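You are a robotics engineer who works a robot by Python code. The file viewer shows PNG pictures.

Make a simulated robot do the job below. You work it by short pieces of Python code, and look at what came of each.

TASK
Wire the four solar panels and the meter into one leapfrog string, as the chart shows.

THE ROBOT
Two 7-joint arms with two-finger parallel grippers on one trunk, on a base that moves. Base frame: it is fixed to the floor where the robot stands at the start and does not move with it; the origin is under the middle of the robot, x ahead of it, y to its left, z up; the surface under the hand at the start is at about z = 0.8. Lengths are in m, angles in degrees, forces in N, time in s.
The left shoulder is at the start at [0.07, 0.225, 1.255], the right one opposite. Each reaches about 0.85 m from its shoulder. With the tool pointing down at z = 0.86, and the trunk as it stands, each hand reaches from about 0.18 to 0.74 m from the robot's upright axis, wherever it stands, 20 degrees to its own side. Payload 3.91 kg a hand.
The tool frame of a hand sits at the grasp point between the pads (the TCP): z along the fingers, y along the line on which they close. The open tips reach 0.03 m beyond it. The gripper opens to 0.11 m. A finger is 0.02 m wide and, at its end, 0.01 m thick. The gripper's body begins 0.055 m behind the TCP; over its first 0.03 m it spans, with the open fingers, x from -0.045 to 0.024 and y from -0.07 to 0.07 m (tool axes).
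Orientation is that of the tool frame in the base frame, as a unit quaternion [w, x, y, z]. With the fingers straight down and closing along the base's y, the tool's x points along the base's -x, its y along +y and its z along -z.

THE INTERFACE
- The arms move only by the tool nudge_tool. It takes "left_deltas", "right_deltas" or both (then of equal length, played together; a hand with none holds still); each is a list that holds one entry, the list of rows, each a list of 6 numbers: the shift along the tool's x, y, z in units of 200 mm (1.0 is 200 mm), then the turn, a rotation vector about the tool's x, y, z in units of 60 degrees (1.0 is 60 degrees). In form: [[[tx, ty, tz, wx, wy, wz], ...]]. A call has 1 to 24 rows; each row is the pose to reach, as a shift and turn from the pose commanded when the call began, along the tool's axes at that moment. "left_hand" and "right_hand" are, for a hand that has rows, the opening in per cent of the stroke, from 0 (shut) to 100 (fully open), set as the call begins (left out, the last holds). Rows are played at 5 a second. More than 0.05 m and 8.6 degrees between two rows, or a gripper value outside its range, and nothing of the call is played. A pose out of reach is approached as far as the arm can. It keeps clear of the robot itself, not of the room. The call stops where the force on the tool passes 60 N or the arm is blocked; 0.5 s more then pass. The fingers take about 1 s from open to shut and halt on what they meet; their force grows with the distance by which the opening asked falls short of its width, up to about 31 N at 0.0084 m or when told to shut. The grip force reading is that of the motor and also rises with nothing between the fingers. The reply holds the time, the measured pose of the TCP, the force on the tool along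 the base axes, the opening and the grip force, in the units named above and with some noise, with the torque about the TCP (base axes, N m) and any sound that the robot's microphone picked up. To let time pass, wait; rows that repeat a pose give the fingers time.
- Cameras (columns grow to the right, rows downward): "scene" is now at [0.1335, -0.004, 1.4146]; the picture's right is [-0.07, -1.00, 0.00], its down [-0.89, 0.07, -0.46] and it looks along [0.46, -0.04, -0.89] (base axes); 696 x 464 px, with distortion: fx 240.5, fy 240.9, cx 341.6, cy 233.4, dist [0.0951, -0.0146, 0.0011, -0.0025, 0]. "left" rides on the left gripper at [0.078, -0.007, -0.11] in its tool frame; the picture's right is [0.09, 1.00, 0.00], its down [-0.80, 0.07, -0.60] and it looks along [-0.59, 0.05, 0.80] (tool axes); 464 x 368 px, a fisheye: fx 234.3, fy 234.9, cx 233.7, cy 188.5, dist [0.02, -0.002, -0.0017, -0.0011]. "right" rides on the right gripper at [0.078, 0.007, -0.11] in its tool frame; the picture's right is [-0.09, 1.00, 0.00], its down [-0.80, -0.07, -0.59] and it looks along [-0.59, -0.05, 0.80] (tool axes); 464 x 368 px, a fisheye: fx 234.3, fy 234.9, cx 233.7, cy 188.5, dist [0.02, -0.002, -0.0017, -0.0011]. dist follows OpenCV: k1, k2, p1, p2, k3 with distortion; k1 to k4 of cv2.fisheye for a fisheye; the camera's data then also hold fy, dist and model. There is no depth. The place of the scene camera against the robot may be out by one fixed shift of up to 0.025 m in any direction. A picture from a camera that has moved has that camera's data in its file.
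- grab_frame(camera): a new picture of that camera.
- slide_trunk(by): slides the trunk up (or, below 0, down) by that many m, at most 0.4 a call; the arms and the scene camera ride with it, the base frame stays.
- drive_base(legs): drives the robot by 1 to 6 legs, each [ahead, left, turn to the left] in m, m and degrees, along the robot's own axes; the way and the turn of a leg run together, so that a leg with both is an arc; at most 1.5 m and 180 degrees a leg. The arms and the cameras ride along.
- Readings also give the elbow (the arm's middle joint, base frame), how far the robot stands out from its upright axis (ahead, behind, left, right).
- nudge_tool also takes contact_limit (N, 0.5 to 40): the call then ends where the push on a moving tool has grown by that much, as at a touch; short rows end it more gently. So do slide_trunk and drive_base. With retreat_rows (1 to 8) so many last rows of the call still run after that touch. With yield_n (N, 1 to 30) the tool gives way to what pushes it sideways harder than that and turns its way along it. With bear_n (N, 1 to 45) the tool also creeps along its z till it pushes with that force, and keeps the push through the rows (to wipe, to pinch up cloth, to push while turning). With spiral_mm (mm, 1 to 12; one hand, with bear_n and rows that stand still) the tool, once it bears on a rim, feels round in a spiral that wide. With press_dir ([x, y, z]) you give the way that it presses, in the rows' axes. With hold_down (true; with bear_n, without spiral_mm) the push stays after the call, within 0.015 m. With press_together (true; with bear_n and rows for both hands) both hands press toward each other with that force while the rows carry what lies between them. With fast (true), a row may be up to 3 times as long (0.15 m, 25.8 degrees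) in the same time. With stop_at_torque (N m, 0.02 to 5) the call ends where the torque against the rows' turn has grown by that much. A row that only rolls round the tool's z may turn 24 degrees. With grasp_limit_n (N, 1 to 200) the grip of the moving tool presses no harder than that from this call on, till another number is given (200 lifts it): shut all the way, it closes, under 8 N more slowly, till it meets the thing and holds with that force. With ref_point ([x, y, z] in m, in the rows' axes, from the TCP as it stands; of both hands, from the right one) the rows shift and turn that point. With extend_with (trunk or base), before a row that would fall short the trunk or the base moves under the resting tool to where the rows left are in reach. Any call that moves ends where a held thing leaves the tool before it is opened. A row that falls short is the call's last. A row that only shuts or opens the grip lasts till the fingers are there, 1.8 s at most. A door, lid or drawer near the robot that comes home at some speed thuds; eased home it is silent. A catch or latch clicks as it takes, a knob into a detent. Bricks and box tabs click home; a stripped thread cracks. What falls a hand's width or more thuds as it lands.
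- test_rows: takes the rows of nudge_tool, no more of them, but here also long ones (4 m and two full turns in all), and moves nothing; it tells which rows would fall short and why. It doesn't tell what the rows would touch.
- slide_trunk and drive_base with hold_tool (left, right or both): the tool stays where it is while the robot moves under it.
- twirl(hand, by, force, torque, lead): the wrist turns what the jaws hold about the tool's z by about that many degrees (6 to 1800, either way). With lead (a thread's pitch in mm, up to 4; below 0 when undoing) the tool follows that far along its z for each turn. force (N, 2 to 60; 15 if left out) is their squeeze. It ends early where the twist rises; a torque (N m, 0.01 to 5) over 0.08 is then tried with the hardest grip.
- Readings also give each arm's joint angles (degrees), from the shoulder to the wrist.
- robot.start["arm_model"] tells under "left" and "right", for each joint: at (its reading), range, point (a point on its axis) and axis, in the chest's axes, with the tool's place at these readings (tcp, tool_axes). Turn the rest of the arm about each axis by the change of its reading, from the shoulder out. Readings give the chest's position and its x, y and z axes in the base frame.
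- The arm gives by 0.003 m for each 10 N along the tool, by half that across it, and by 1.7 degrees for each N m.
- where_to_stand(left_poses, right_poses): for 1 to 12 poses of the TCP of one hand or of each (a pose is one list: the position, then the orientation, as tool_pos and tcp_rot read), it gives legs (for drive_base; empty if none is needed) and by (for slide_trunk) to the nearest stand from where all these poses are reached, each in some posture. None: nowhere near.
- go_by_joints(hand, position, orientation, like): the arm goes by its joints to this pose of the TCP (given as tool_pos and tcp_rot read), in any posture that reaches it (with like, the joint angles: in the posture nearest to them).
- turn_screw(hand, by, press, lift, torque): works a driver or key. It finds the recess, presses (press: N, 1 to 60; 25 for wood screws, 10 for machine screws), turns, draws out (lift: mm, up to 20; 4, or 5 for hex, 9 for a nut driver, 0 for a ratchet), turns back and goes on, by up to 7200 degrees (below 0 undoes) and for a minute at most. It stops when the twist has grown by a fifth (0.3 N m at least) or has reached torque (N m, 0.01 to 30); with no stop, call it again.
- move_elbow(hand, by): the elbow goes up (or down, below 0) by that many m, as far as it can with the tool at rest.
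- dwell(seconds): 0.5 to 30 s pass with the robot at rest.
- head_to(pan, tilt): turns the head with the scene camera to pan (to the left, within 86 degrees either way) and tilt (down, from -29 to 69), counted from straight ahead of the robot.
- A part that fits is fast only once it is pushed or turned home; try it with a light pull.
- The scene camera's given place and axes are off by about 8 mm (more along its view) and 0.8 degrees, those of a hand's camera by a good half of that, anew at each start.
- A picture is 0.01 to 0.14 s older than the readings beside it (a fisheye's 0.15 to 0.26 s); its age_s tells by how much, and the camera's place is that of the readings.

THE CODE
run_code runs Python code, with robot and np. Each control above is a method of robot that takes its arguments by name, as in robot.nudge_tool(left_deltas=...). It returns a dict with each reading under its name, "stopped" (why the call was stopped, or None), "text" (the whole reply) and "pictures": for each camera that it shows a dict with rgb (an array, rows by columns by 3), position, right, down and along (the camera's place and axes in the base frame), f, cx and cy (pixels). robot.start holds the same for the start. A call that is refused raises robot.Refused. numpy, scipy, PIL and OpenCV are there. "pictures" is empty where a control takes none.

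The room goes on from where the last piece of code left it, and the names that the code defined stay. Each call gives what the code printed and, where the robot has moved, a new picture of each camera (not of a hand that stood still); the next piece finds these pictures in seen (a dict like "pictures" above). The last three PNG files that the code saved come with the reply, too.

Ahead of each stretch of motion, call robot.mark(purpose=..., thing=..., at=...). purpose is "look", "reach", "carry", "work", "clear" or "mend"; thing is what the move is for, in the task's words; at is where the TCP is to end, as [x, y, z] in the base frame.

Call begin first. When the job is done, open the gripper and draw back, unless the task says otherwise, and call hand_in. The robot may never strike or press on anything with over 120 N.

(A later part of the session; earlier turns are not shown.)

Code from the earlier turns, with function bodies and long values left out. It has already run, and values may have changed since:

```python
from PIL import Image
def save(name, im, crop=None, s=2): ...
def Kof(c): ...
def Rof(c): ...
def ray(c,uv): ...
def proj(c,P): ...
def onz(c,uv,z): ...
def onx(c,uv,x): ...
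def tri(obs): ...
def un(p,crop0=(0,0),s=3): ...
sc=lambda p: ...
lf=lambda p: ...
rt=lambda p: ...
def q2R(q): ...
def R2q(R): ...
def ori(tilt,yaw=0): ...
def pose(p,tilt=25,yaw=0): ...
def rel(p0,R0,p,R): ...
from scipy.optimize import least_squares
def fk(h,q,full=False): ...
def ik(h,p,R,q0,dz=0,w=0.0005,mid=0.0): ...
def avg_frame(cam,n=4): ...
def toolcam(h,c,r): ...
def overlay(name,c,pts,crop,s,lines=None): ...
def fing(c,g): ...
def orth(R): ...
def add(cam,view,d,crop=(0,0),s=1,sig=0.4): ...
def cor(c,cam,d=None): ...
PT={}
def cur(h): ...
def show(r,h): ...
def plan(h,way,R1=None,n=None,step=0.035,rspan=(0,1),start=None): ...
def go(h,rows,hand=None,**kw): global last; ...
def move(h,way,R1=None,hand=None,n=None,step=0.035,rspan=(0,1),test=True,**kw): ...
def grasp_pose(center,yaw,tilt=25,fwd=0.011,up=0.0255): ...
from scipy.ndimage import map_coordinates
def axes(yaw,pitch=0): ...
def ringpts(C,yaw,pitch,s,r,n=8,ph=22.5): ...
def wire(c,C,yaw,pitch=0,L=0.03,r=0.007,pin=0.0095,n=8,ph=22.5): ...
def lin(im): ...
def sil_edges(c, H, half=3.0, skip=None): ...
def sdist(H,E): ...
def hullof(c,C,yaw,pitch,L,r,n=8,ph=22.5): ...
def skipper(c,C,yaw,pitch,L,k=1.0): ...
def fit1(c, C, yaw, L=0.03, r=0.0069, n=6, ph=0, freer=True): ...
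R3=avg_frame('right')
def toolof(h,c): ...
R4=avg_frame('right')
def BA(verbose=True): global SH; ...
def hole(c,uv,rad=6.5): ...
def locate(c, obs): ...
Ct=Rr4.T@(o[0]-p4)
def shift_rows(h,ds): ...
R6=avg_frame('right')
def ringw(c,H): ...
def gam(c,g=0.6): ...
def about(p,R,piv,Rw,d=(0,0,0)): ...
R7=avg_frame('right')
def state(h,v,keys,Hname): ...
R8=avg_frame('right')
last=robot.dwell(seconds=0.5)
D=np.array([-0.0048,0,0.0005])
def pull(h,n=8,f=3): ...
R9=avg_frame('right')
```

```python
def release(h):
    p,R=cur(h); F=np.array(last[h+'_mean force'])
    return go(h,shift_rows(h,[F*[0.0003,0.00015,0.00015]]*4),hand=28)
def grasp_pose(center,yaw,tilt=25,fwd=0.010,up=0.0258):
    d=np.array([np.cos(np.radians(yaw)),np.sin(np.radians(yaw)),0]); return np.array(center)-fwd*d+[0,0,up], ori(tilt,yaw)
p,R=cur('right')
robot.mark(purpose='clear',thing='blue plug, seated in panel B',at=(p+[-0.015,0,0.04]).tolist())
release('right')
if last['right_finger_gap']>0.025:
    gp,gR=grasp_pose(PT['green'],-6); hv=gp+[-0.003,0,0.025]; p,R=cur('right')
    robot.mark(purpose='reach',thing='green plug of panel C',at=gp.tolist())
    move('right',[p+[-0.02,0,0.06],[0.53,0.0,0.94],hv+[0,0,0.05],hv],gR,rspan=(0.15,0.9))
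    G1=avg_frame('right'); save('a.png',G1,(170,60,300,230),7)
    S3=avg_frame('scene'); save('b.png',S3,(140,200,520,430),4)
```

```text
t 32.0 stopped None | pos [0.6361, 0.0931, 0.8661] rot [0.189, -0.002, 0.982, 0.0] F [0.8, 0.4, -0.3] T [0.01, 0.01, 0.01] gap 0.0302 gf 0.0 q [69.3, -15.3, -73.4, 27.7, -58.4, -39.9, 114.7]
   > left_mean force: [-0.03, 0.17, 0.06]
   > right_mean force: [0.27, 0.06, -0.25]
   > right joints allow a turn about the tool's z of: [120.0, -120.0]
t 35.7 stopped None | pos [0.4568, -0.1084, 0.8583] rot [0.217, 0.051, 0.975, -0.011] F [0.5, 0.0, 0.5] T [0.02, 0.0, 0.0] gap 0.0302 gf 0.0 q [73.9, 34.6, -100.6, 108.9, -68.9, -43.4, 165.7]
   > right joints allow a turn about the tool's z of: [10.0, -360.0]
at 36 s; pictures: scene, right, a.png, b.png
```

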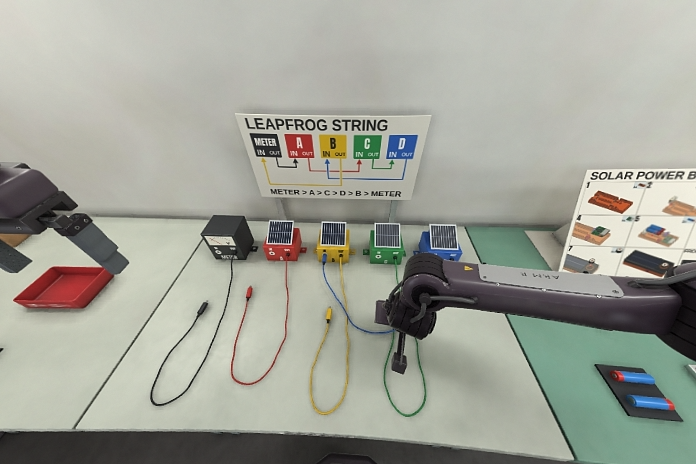

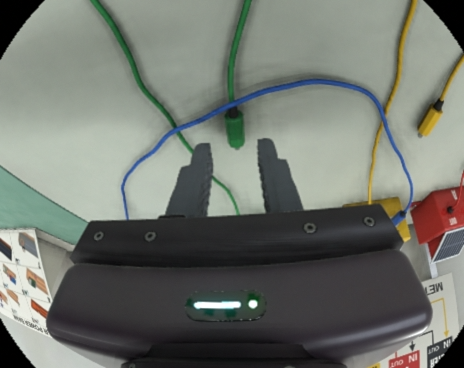

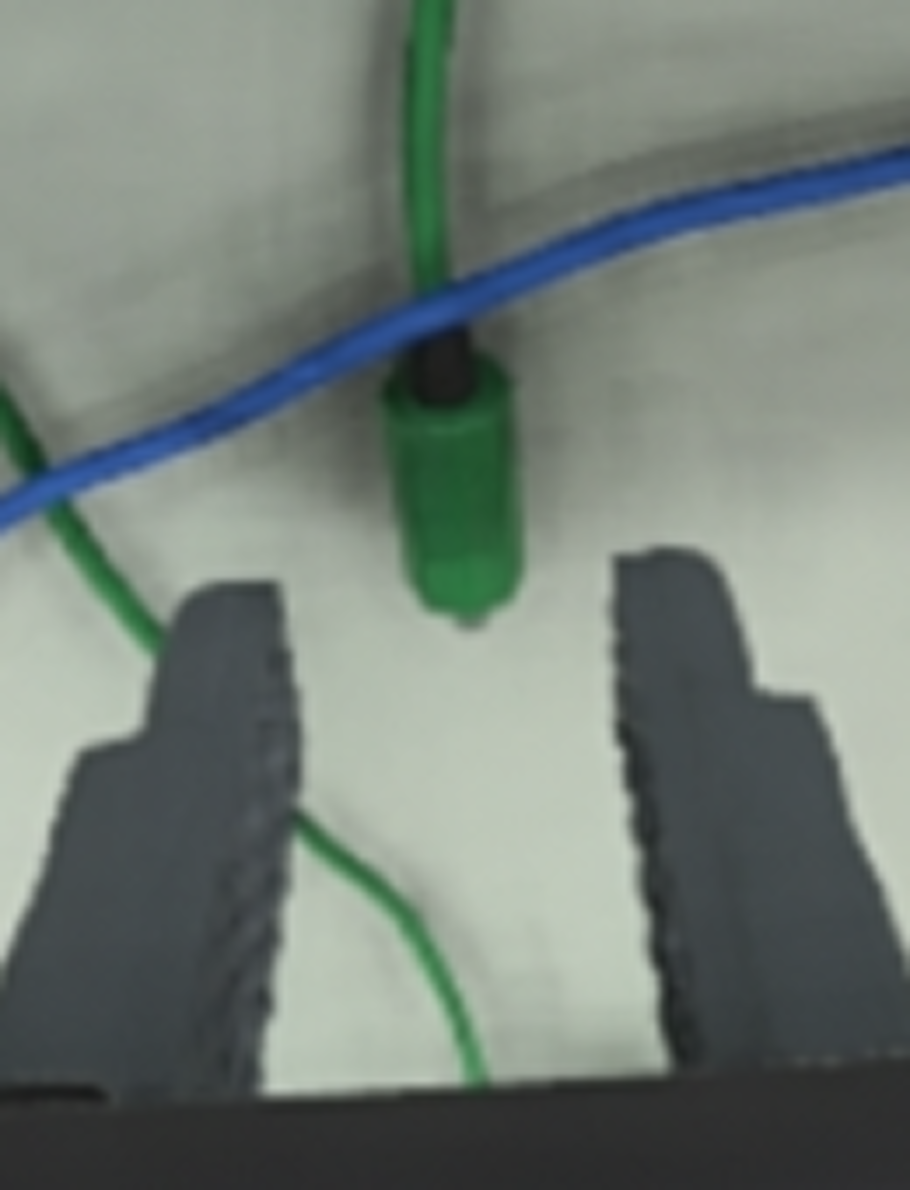

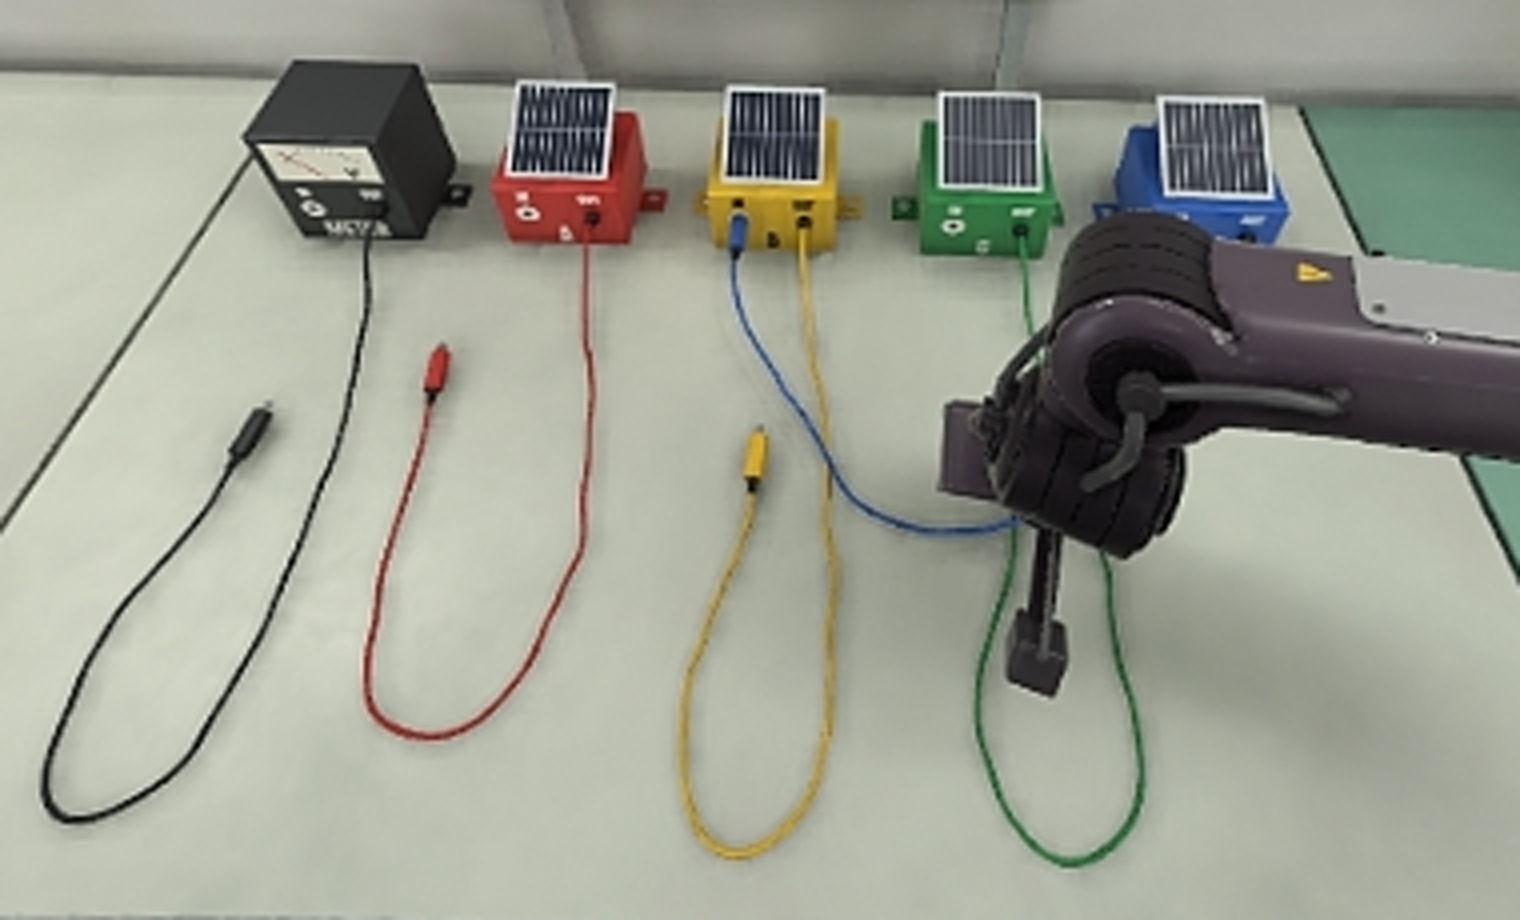

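```python
c=cor(G1,'right'); o=fit1(c,PT['green'],-6); print(o); pg,Rg=toolof('right',G1); print('cam-based tool',pg,'reading',cur('right')[0])
for q in[(0,520),(100,462),(230,408),(330,358),(440,310),(600,232),(900,165)]: print(onz(c,un(q,(170,60),7),0.808))
gp,gR=grasp_pose(o[0],o[1]); print(gp)
for s in(-1,1):
    for y in(0.015,0.025): print(gp+gR@np.array([0.0093,s*y,0.0294]))
pre=PT['D_in']+[-0.05,0,0.0258]
p,R=cur('right')
print(robot.test_rows(right_deltas=[[rel(p,R,gp,gR),rel(p,R,gp+[0.05,-0.01,0.03],ori(25,-5)),rel(p,R,pre,ori(25,0)),rel(p,R,pre+[0.04,0,0],ori(25,0))]])['text'])
```

```text
(array([ 0.4708, -0.1067,  0.8058]), np.float64(-6.442279863629223), np.float64(0.031666514846755214), np.float64(0.006600004450524713), np.float64(0.26562806279770507))
cam-based tool [ 0.4554 -0.106   0.8571] reading [ 0.4568 -0.1084  0.8583]
[ 0.4616 -0.1548  0.808 ]
[ 0.4561 -0.1412  0.808 ]
[ 0.4522 -0.1261  0.808 ]
[ 0.448  -0.1149  0.808 ]
[ 0.4444 -0.1034  0.808 ]
[ 0.438  -0.0877  0.808 ]
[ 0.4345 -0.0604  0.808 ]
[ 0.4609 -0.1056  0.8316]
[ 0.4632 -0.121   0.801 ]
[ 0.4621 -0.1309  0.801 ]
[ 0.4665 -0.0912  0.801 ]
[ 0.4677 -0.0812  0.801 ]
every row is in reach
at 36 s; pictures: scene
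```

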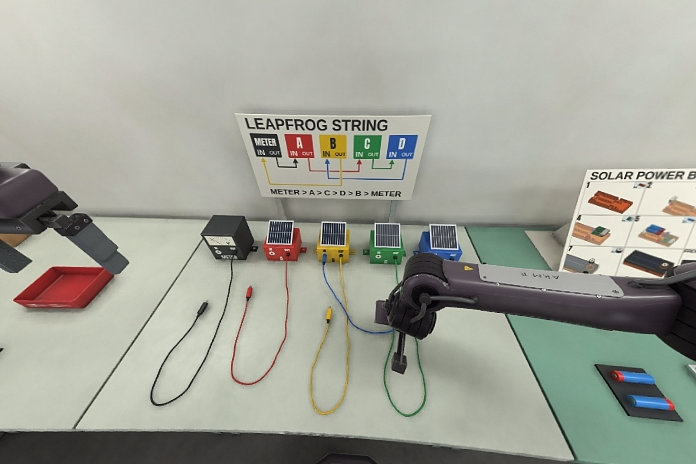

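```python
def descend(h,gp,gR,ptool):
    p,R=cur(h); tg=p+(gp-ptool)
    return move(h,[tg+[0,0,0.010],tg],gR,n=6,contact_limit=3,test=False)
def close(h,d=(0,0,0)): return go(h,shift_rows(h,[d]*5),hand=0)
robot.mark(purpose='reach',thing='green plug of panel C',at=gp.tolist())
descend('right',gp,gR,pg)
G2=avg_frame('right'); o2=fit1(cor(G2,'right'),o[0],o[1]); p2,R2_=toolof('right',G2); print(o2,p2,R2_.T@(o2[0]-p2),'ref',Ct)
save('a.png',G2,(185,100,290,220),8)
```

```text
t 37.3 stopped None | pos [0.4602, -0.1056, 0.8308] rot [0.215, 0.055, 0.975, -0.013] F [-0.1, 0.4, -0.1] T [0.01, -0.02, 0.0] gap 0.0302 gf 0.2 q [71.5, 33.6, -102.0, 104.9, -63.9, -44.7, 161.7]
   > right joints allow a turn about the tool's z of: [210.0, -360.0]
(array([ 0.4674, -0.1048,  0.8058]), np.float64(-6.794487959056576), np.float64(0.03339945094187663), np.float64(0.006390165704621145), np.float64(0.3658788968231423)) [ 0.4602 -0.1037  0.8317] [ 0.0043 -0.0003  0.0266] ref [ 0.002  -0.0004  0.0268]
at 37 s; pictures: scene, right, a.png
```

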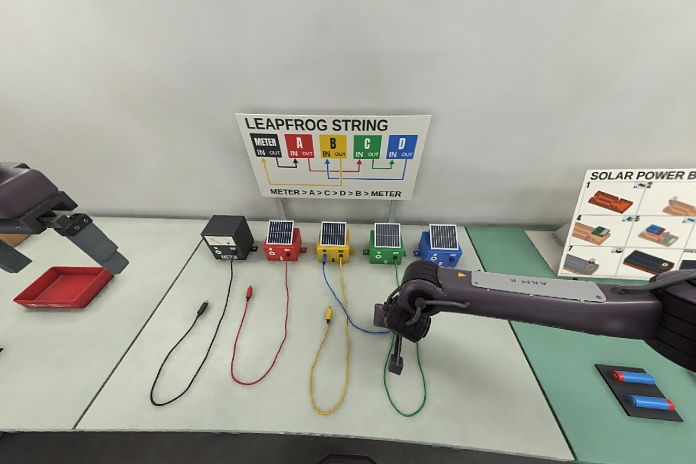

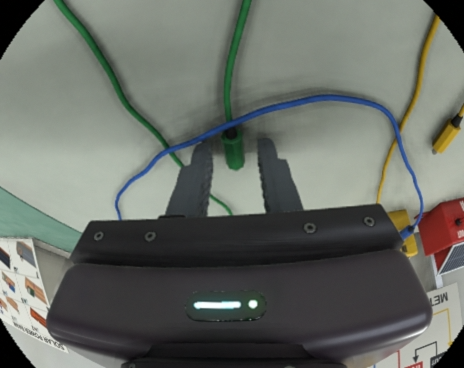

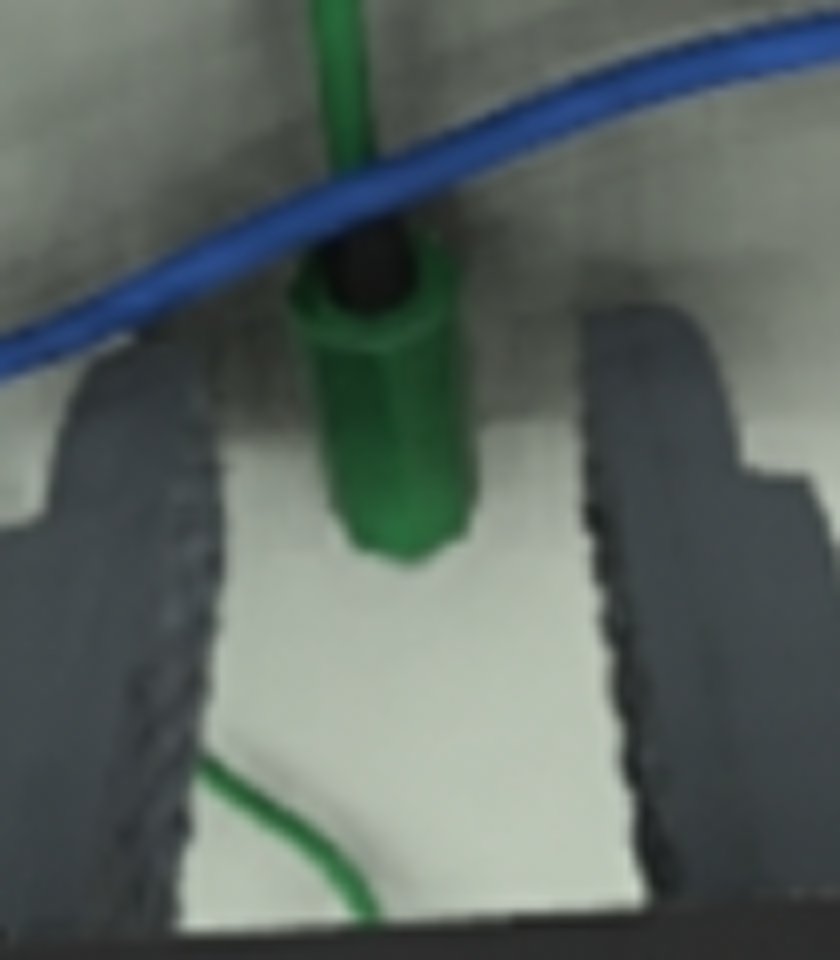

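```python
go('right',shift_rows('right',[[-0.0005,0,-0.0006],[-0.001,0,-0.0012],[-0.001,0,-0.0018]]),contact_limit=2)
G2=avg_frame('right'); p2,R2_=toolof('right',G2); print(p2)
Image.fromarray(np.hstack([overlay(None,gam(v),[],(200,118,270,192),10) for v in(R3,G2)])).save('a.png')
```

```text
t 38.1 stopped None | pos [0.4601, -0.1059, 0.8305] rot [0.216, 0.055, 0.975, -0.013] F [0.1, 1.5, 1.6] T [0.03, 0.0, -0.01] gap 0.0302 gf 0.1 q [71.4, 33.8, -102.0, 105.0, -63.6, -44.7, 161.4]
   > right joints allow a turn about the tool's z of: [210.0, -360.0]
[ 0.4601 -0.104   0.8314]
at 38 s; pictures: scene, a.png
```

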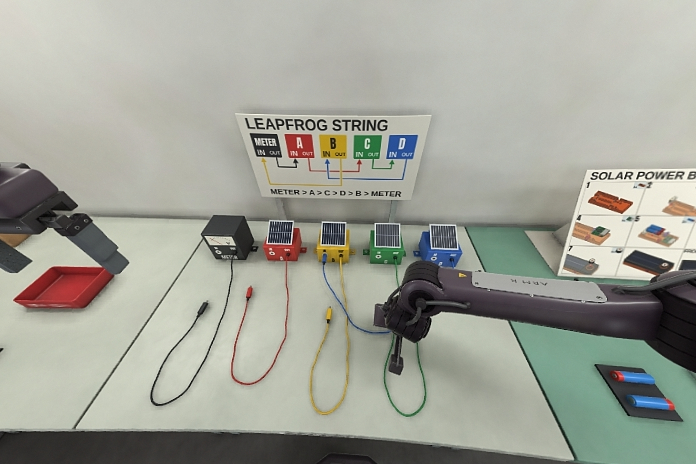

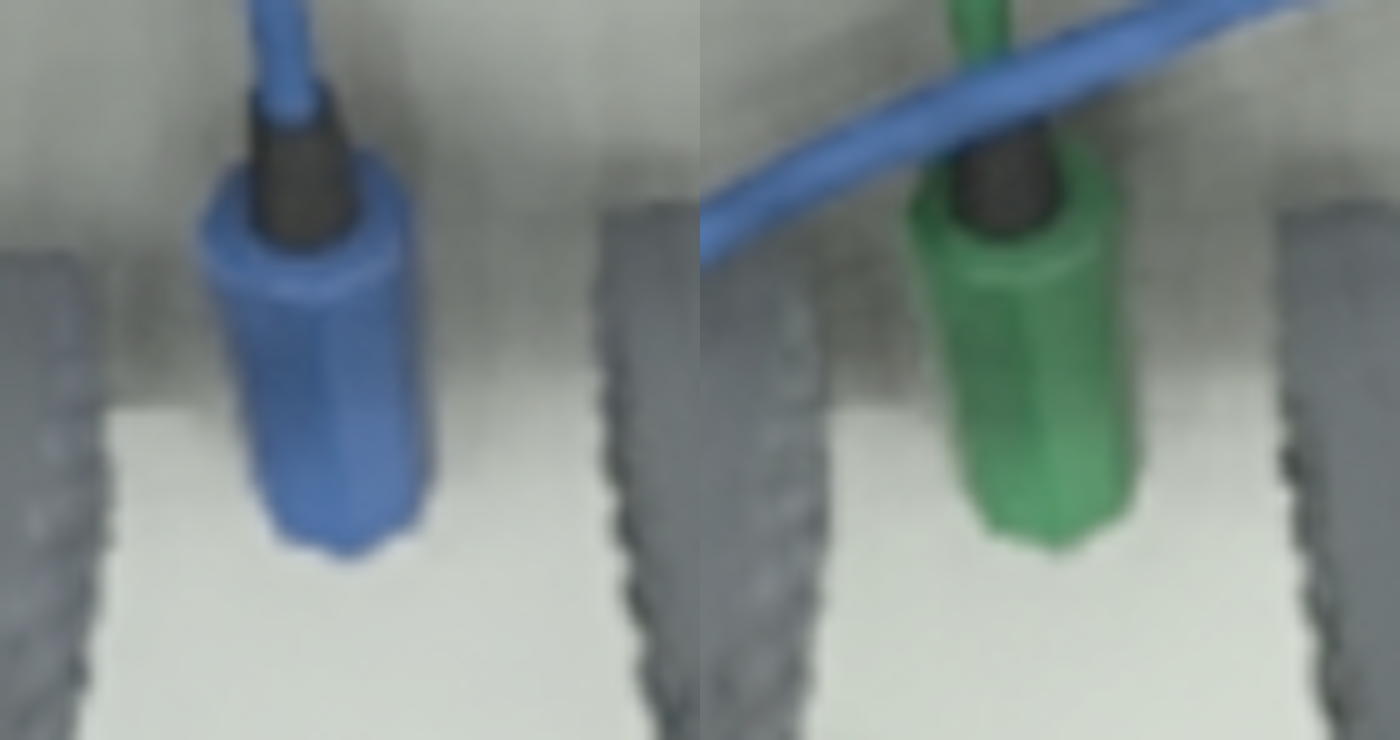

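```python
close('right',(0,0,0.0008))
G3=avg_frame('right'); p3,R3_=toolof('right',G3); print(p3)
Image.fromarray(np.hstack([overlay(None,gam(v),[],(200,118,270,192),10) for v in(R4,G3)])).save('a.png')
```

```text
t 39.7 stopped None | pos [0.4595, -0.1081, 0.832] rot [0.215, 0.055, 0.975, -0.013] F [-0.8, -0.3, 2.5] T [0.01, -0.04, 0.0] gap 0.0123 gf 31.5 q [71.4, 33.9, -102.0, 105.2, -63.8, -44.8, 161.6]
   > left_mean force: [0.03, 0.31, 0.14]
   > right_mean force: [-0.22, -1.08, 2.82]
   > right joints allow a turn about the tool's z of: [210.0, -360.0]
[ 0.458  -0.106   0.8313]
at 40 s; pictures: scene, right, a.png
```

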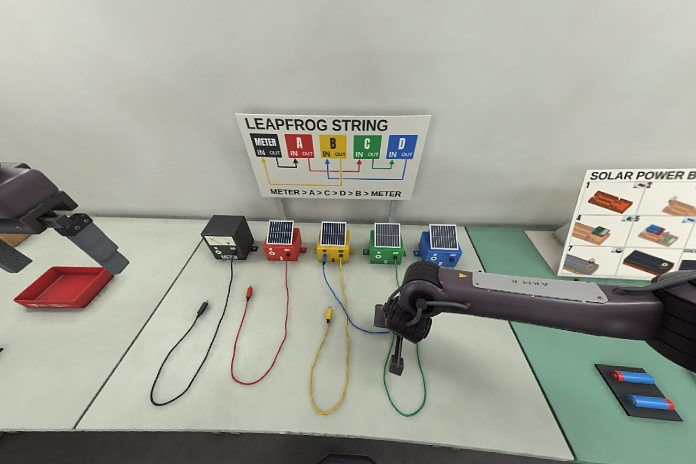

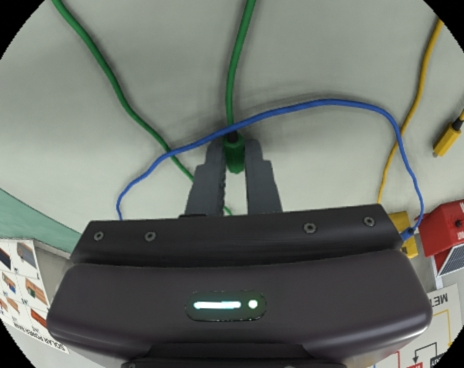

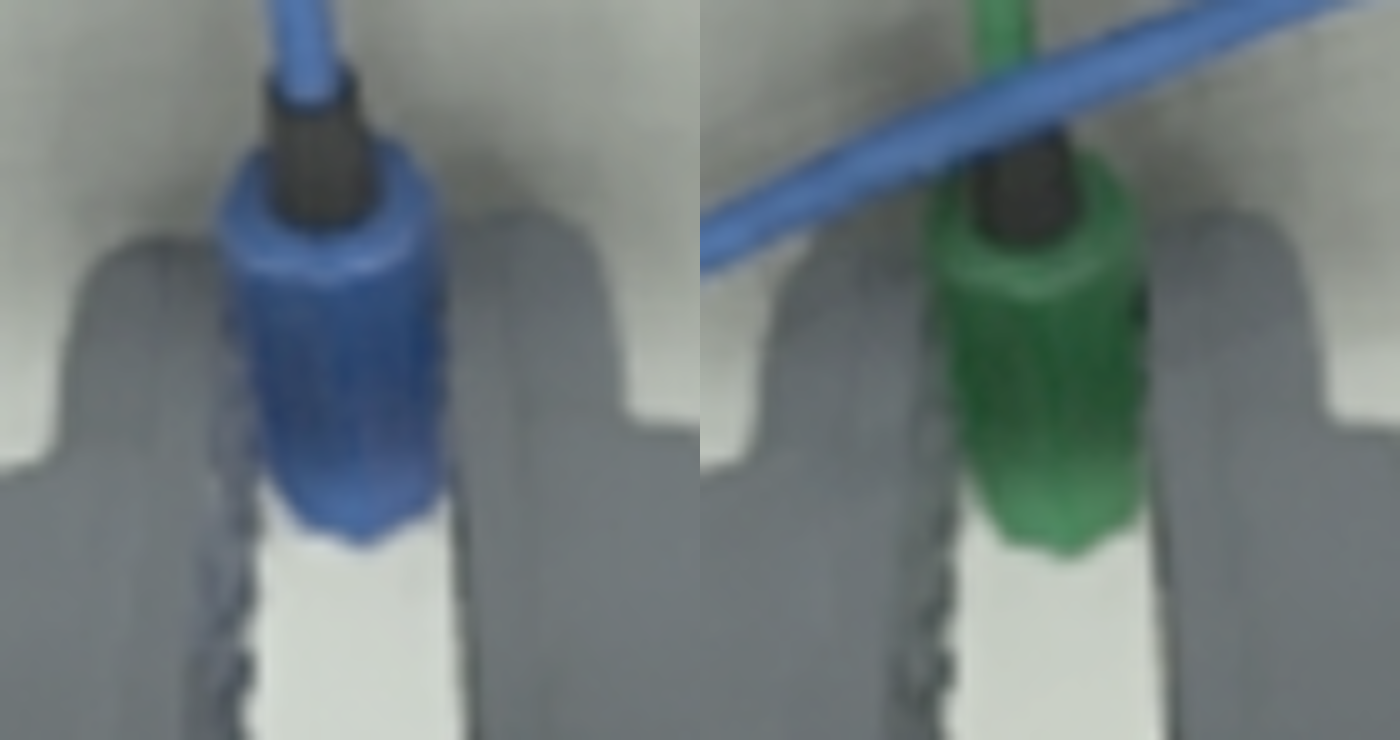

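```python
o3=fit1(cor(G3,'right'),np.array([0.469,-0.107,0.8063]),-6.4); print(o3,R3_.T@(o3[0]-p3))
pre=PT['D_in']+[-0.021-0.0255,0,0.0258]
robot.mark(purpose='carry',thing="green plug of panel C to panel D's IN socket",at=pre.tolist())
move('right',[[0.475,-0.11,0.848],[0.525,-0.14,0.862],[0.575,-0.238,0.866],pre],ori(25,0),n=14)
G4=avg_frame('right'); save('a.png',G4,(185,100,290,220),9); save('b.png',G4,(120,100,464,280),4)
```

```text
(array([ 0.4676, -0.1078,  0.8063]), np.float64(-4.460427293785146), np.float64(0.030870340241491392), np.float64(0.006857839703579558), np.float64(0.6254045853630202)) [ 0.0018 -0.0007  0.0268]
t 42.9 stopped None | pos [0.6104, -0.2412, 0.8636] rot [0.219, 0.0, 0.976, 0.001] F [0.0, 0.1, 0.7] T [0.0, -0.03, 0.01] gap 0.0125 gf 30.9 q [78.7, 44.8, -100.6, 83.2, -49.5, -20.8, 123.5]
   > right joints allow a turn about the tool's z of: [210.0, -320.0]
at 43 s; pictures: scene, right, a.png, b.png
```

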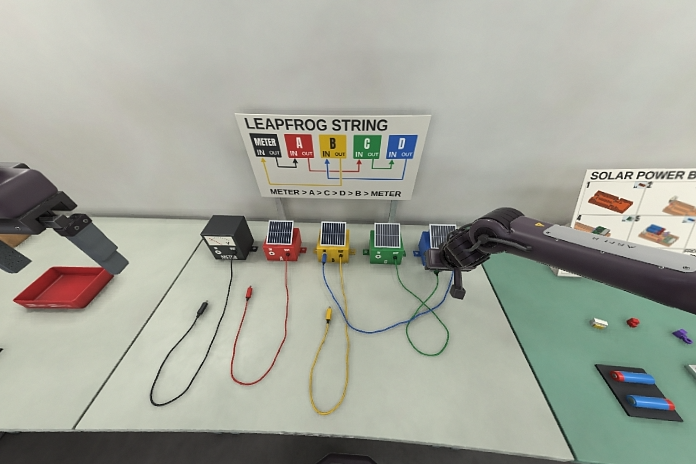

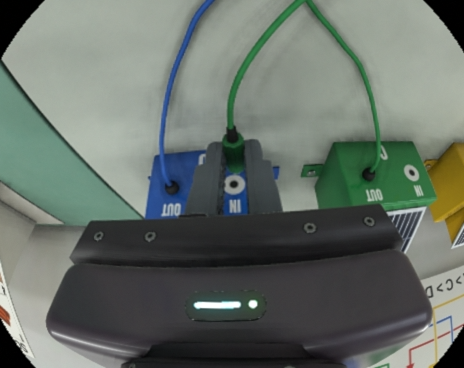

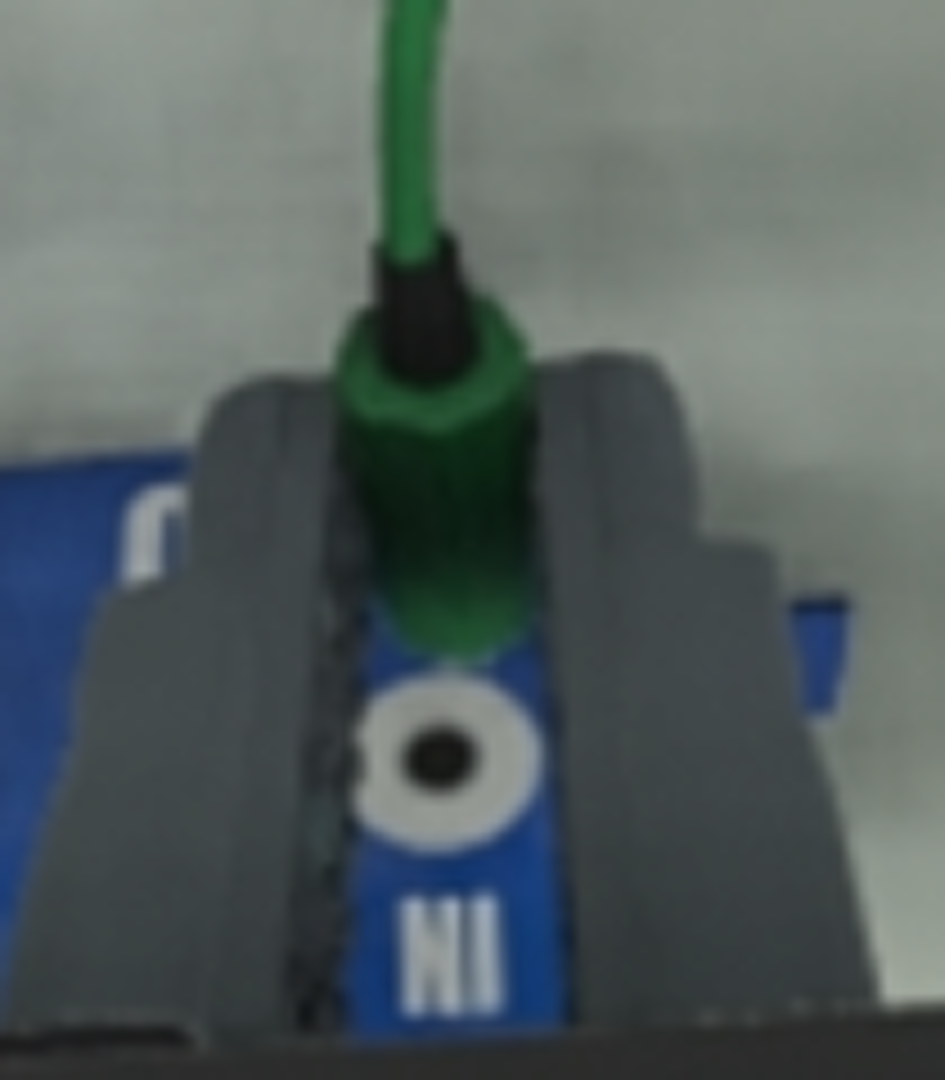

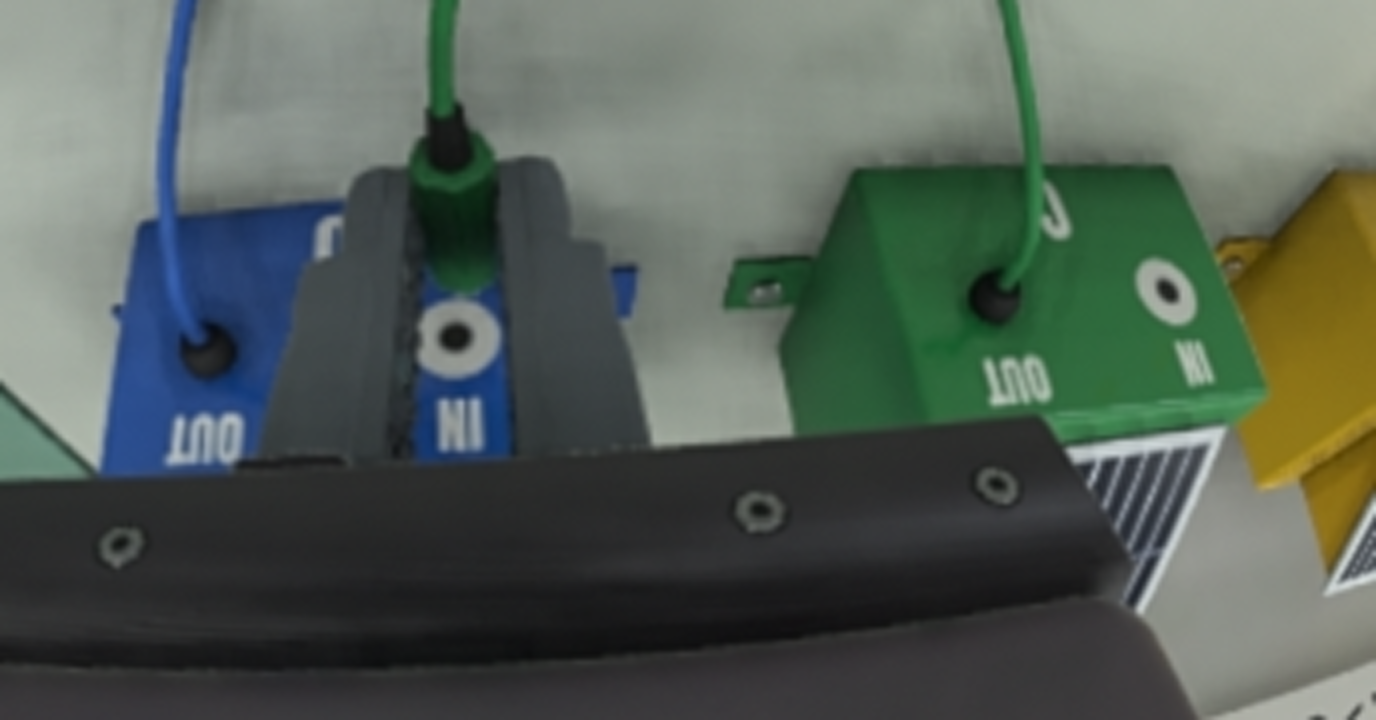

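```python
c=cor(G4,'right'); pg,Rg=toolof('right',G4)
uD=hole(G4,un((440,758),(185,100),9)); uC=hole(G4,un((1166,291),(120,100),4),4)
t,e=locate(c,dict(D_in=uD,C_in=uC)); print(uD,uC,t,e)
Hh=onx(c,uD,PT['D_in'][0]+t[0])
CtG=Ct+ori(25).T@np.array([0.001,0,0.0005-0.0008])
Cc=pg+Rg@CtG; print(Hh,Cc,'delta',Hh-Cc,'tilt',np.degrees(np.arcsin(Rg[0,2])), 'yaw',np.degrees(np.arctan2(-Rg[0,1],Rg[1,1])))
print(PT['C_in']-PT['D_in'])
```

```text
[233.3861 183.7919] [411.3919 172.2522] [ 0.0032 -0.0014  0.0006] [-0.0328  0.0065  0.1025 -0.0651]
[ 0.661  -0.2447  0.8391] [ 0.6203 -0.241   0.8383] delta [ 0.0407 -0.0037  0.0008] tilt 25.2532277016512 yaw -0.29554077522238564
[ 0.0002  0.1696 -0.    ]
at 43 s; pictures: none, as the robot has not moved
```

```python
def ease_in(h,dx,dy,dz,what):
    p,R=cur(h); robot.mark(purpose='work',thing=what,at=(p+[dx,dy,dz]).tolist())
    xs=[dx-0.020,dx-0.016,dx-0.013,dx-0.011,dx-0.009,dx-0.0075,dx-0.006,dx-0.005]
    return go(h,shift_rows(h,[[x,dy*(0.7 if i==0 else 1),dz*(0.7 if i==0 else 1)] for i,x in enumerate(xs)]),contact_limit=4)
ease_in('right',0.0257,-0.0036,0.001,"push the green plug into panel D's IN socket")
G5=avg_frame('right'); c5g=cor(G5,'right'); p5g,R5g=toolof('right',G5); print(p5g-pg)
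Image.fromarray(np.hstack([overlay(None,gam(v),[],(218,118,252,192),14) for v in(G4,G5,R6)])).save('b.png')
```

```text
t 44.9 stopped stopped in row 7 (right hand): the force on the tool changed by as much as was asked; the commanded pose now lies on the row's line, as far along as the tool got | pos [0.6273, -0.245, 0.8644] rot [0.217, 0.002, 0.976, -0.001] F [-1.3, 0.0, -0.7] T [0.03, 0.05, 0.0] gap 0.0125 gf 31.3 q [79.7, 42.3, -101.7, 78.4, -49.1, -18.2, 122.3]
   > right joints allow a turn about the tool's z of: [210.0, -320.0]
   > stopped in row 7 (right hand): the force on the tool changed by as much as was asked; the commanded pose now lies on the row's line, as far along as the tool got
[ 0.0165 -0.0028  0.0002]
at 45 s; pictures: scene, right, b.png
```

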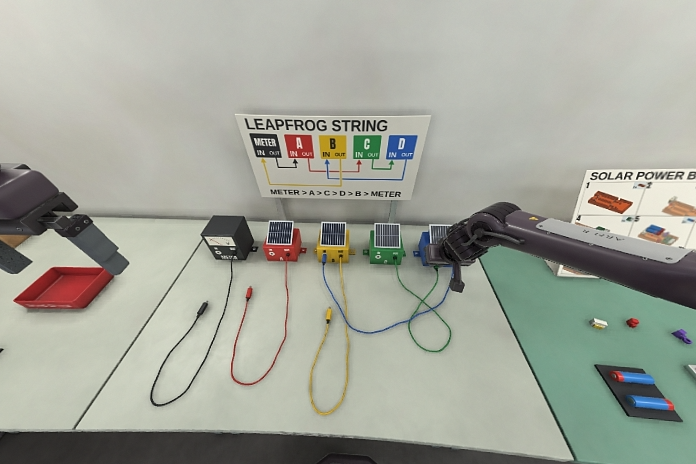

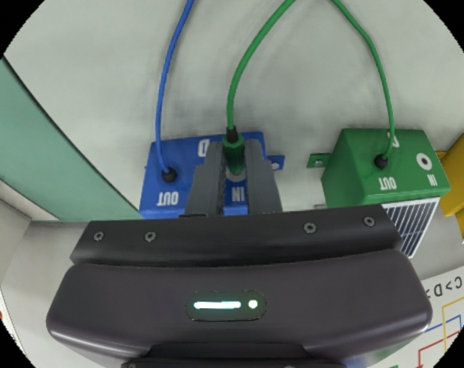

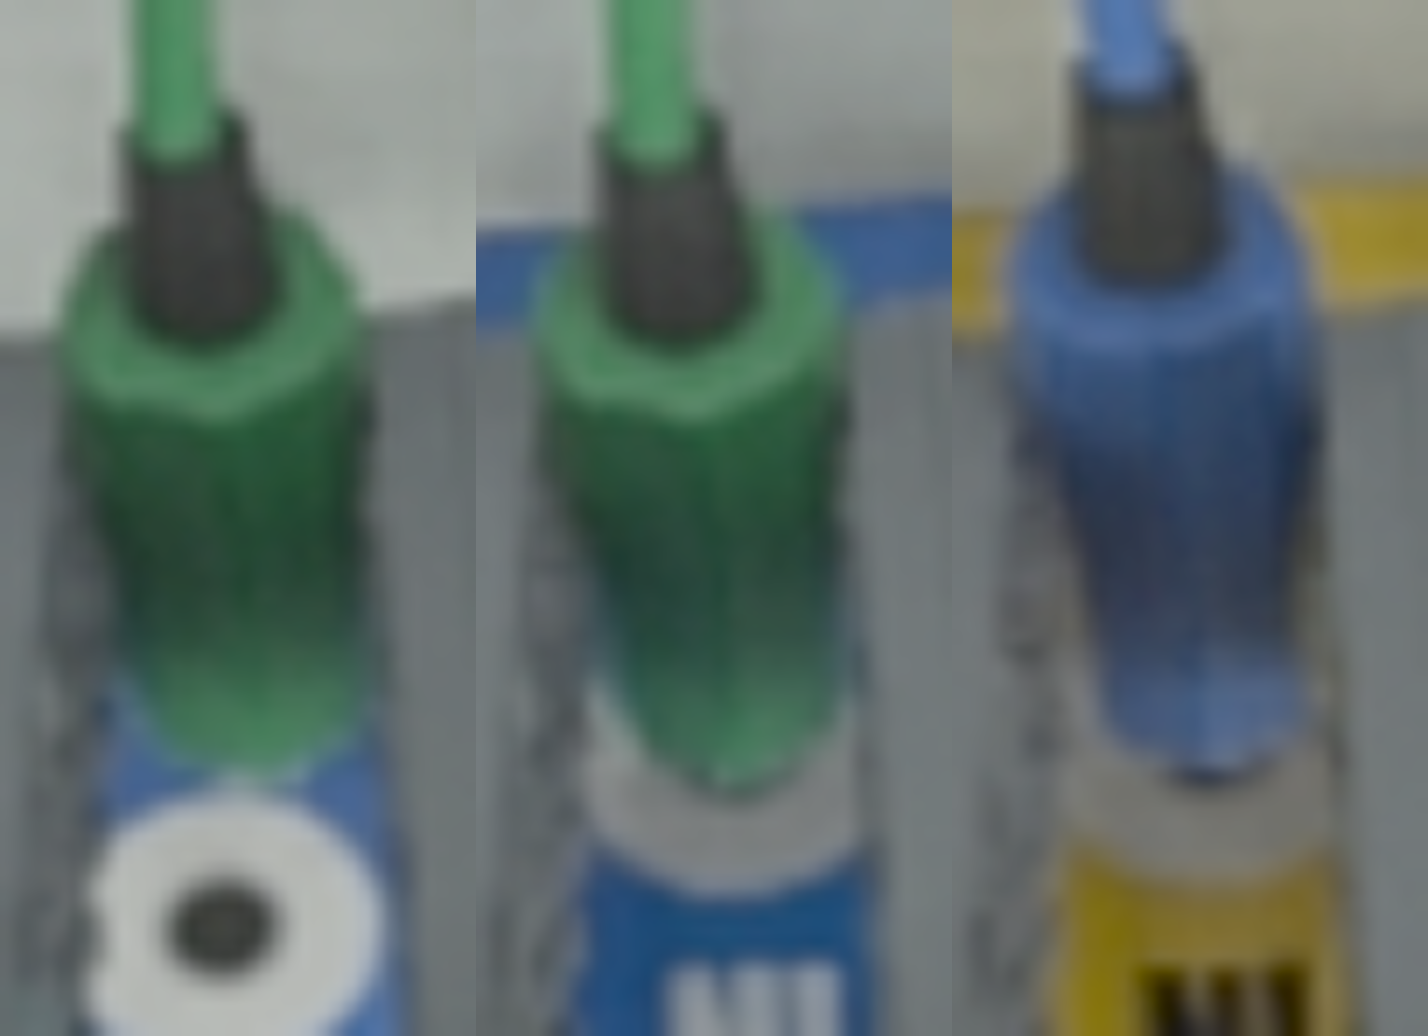

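```python
def track(va,vb,ca,cb,P,half=0.012,n=25,normal='x'):
    # shift (y,z on the face plane) that best aligns the patch round P seen in va with vb -> returns pixel of P in vb
    g=np.linspace(-half,half,n); Y,Z=np.meshgrid(g,g); Q=P+np.stack([0*Y,Y,Z],-1).reshape(-1,3)
    ua=proj(ca,Q); A=np.stack([map_coordinates(np.asarray(va['rgb'],float)[...,k],[ua[:,1],ua[:,0]],order=1) for k in range(3)]); A=(A-A.mean(1,keepdims=True)); A/=A.std()
    ub=proj(cb,Q); B=np.asarray(vb['rgb'],float)
    def f(d):
        X=np.stack([map_coordinates(B[...,k],[ub[:,1]+d[1],ub[:,0]+d[0]],order=1) for k in range(3)]); X=X-X.mean(1,keepdims=True); return (X/X.std()-A).ravel()
    best=min((least_squares(f,np.array(d0,float),diff_step=None,x_scale=1.0) for d0 in[(0.1,0.1),(1.5,1.5),(-1.5,1.5),(1.5,-1.5),(-1.5,-1.5)]),key=lambda s:s.cost)
    return proj(cb,P)[0]+best.x,np.sqrt(np.mean(best.fun**2))
def relmove(h,va,vb,Ps):
    ca,cb=cor(va,h),cor(vb,h); U=[track(va,vb,ca,cb,P) for P in Ps]
    s=least_squares(lambda t:np.concatenate([proj(cb,P+t)[0]-u for P,(u,_) in zip(Ps,U)]),np.zeros(3),x_scale=1e-3)
    print('   track rms',[round(q,2) for _,q in U],'res',s.fun.round(2)); return s.x
Ps=[PT['C_in']+t,PT['C_out']+t+[0.002,0,0.016],PT['D_out']+t+[0.002,0,0.016]]
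tt=relmove('right',G4,G5,Ps); print(tt,'true move',p5g-pg-tt,'hole - plug',Hh+tt-(p5g+R5g@CtG))
overlay('a.png',gam(c5g),[],(210,118,262,198),14,ringw(c5g,Hh+tt)+wire(c5g,p5g+R5g@CtG,0,0,0.03,0.0068,n=8,ph=0)[:2]);
```

```text
track rms [np.float64(0.07), np.float64(0.31), np.float64(0.45)] res [-0.1   0.17  0.11  0.06 -0.04 -0.19]
[-0.0025  0.0011 -0.0005] true move [ 0.019  -0.0039  0.0008] hole - plug [0.0218 0.0002 0.0001]
at 45 s; pictures: a.png
```

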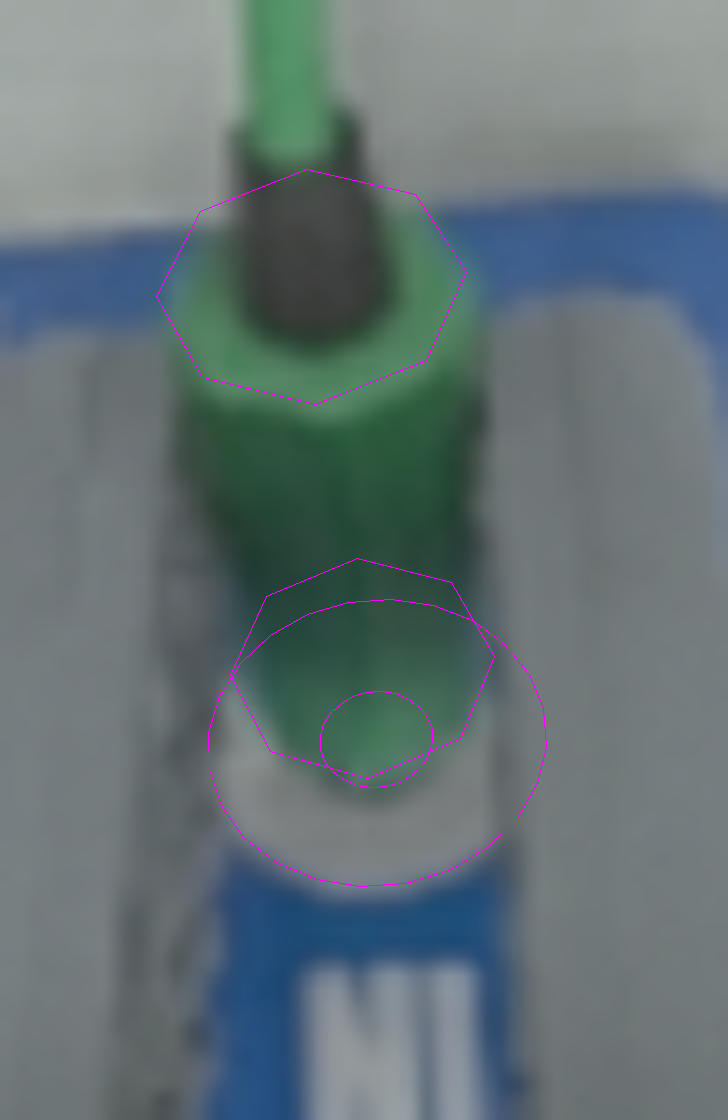

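```python
def press(h,what,f=20,n=10,d=(0,0,0)):
    p,R=cur(h); robot.mark(purpose='work',thing=what,at=(p+[0.0068,0,0]).tolist())
    return go(h,shift_rows(h,[d]*n),bear_n=f,press_dir=(R.T@np.array([1.,0,0])).tolist())
press('right',"press the green plug home in panel D's IN socket")
G6=avg_frame('right'); p6g,R6g=toolof('right',G6)
tt=relmove('right',G4,G6,Ps); print('hole - plug',Hh+tt-(p6g+R6g@CtG))
Image.fromarray(np.hstack([overlay(None,gam(v),[],(218,118,252,192),14) for v in(G5,G6,R8)])).save('b.png')
```

```text
t 47.4 stopped None | pos [0.6354, -0.2453, 0.8657] rot [0.207, -0.001, 0.978, 0.0] F [-19.9, 0.9, 5.2] T [0.02, 0.26, 0.03] gap 0.0125 gf 30.9 q [79.5, 39.9, -101.2, 73.9, -50.3, -15.9, 120.9]
   > left_mean force: [0.07, 0.01, -0.09]
   > right_mean force: [-15.15, 0.38, 2.64]
   > right joints allow a turn about the tool's z of: [220.0, -320.0]
   > heard: snap
   track rms [np.float64(0.06), np.float64(0.29), np.float64(0.45)] res [-0.11 -0.1   0.09 -0.02 -0.    0.11]
hole - plug [ 0.015   0.0002 -0.0001]
at 47 s; pictures: scene, right, b.png
```

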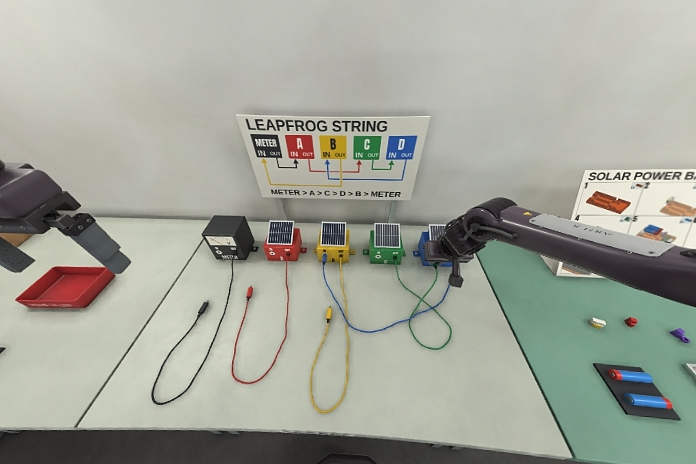

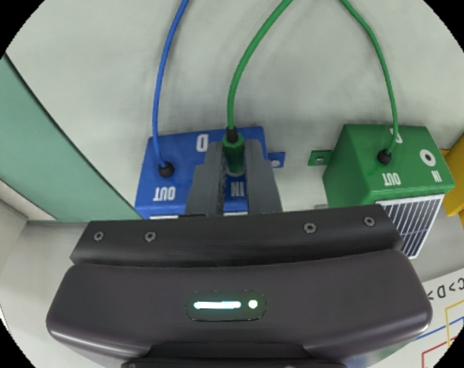

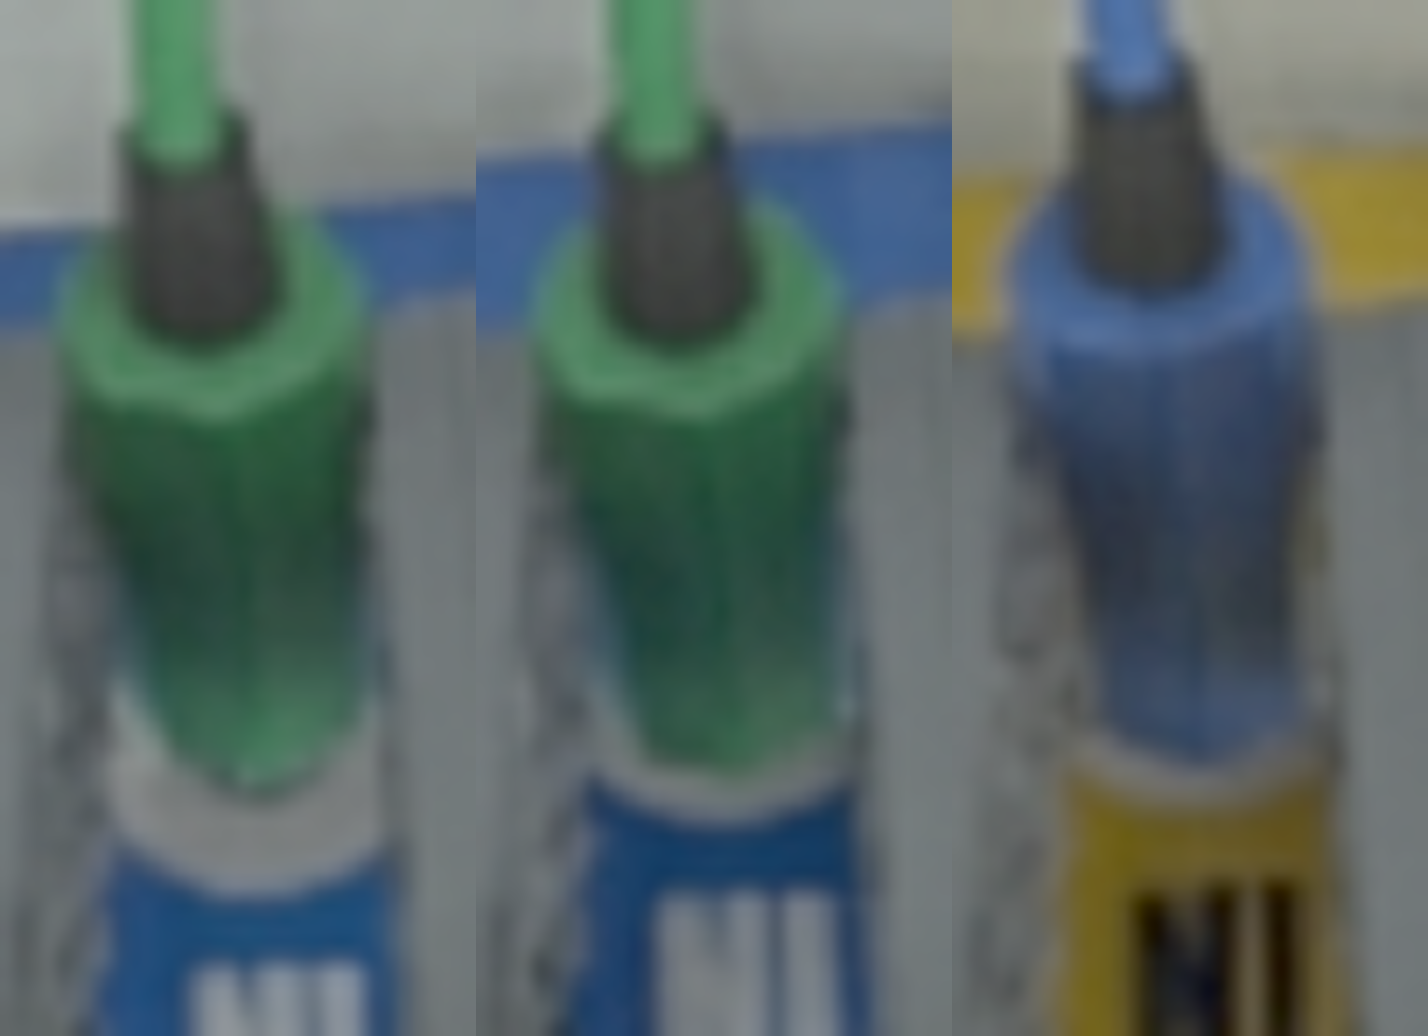

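```python
def relax_pull(h):
    F=np.array(last[h+'_contact_force']); D=np.array([F[0]*0.00034,0,0])
    p,R=cur(h); robot.mark(purpose='work',thing='light pull on the plug to check that it holds',at=p.tolist())
    go(h,shift_rows(h,[D*0.5,D,D]))
    return pull(h,6)
relax_pull('right')
G7=avg_frame('right'); p7g,R7g=toolof('right',G7)
tt=relmove('right',G4,G7,Ps); print('hole - plug',Hh+tt-(p7g+R7g@CtG))
Image.fromarray(np.hstack([overlay(None,gam(v),[],(218,118,252,192),14) for v in(G5,G6,G7)])).save('b.png')
```

```text
t 48.2 stopped None | pos [0.6352, -0.2453, 0.8654] rot [0.212, 0.0, 0.977, -0.001] F [-7.2, 1.1, -0.4] T [-0.01, 0.2, -0.02] gap 0.0125 gf 31.1 q [79.4, 40.9, -101.0, 75.5, -49.7, -16.9, 121.2]
   > right joints allow a turn about the tool's z of: [220.0, -320.0]
t 49.6 stopped None | pos [0.635, -0.2457, 0.8631] rot [0.219, 0.002, 0.976, 0.0] F [3.6, 2.4, -2.8] T [0.03, -0.03, -0.01] gap 0.0125 gf 31.5 q [79.2, 41.8, -100.8, 77.0, -48.9, -18.0, 121.3]
   > left_mean force: [0.1, 0.12, -0.18]
   > right_mean force: [4.02, 0.84, -2.22]
   > right joints allow a turn about the tool's z of: [210.0, -320.0]
   track rms [np.float64(0.07), np.float64(0.3), np.float64(0.44)] res [-0.16  0.11  0.16  0.04 -0.04 -0.12]
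hole - plug [0.0148 0.0003 0.0003]
at 50 s; pictures: scene, b.png
```

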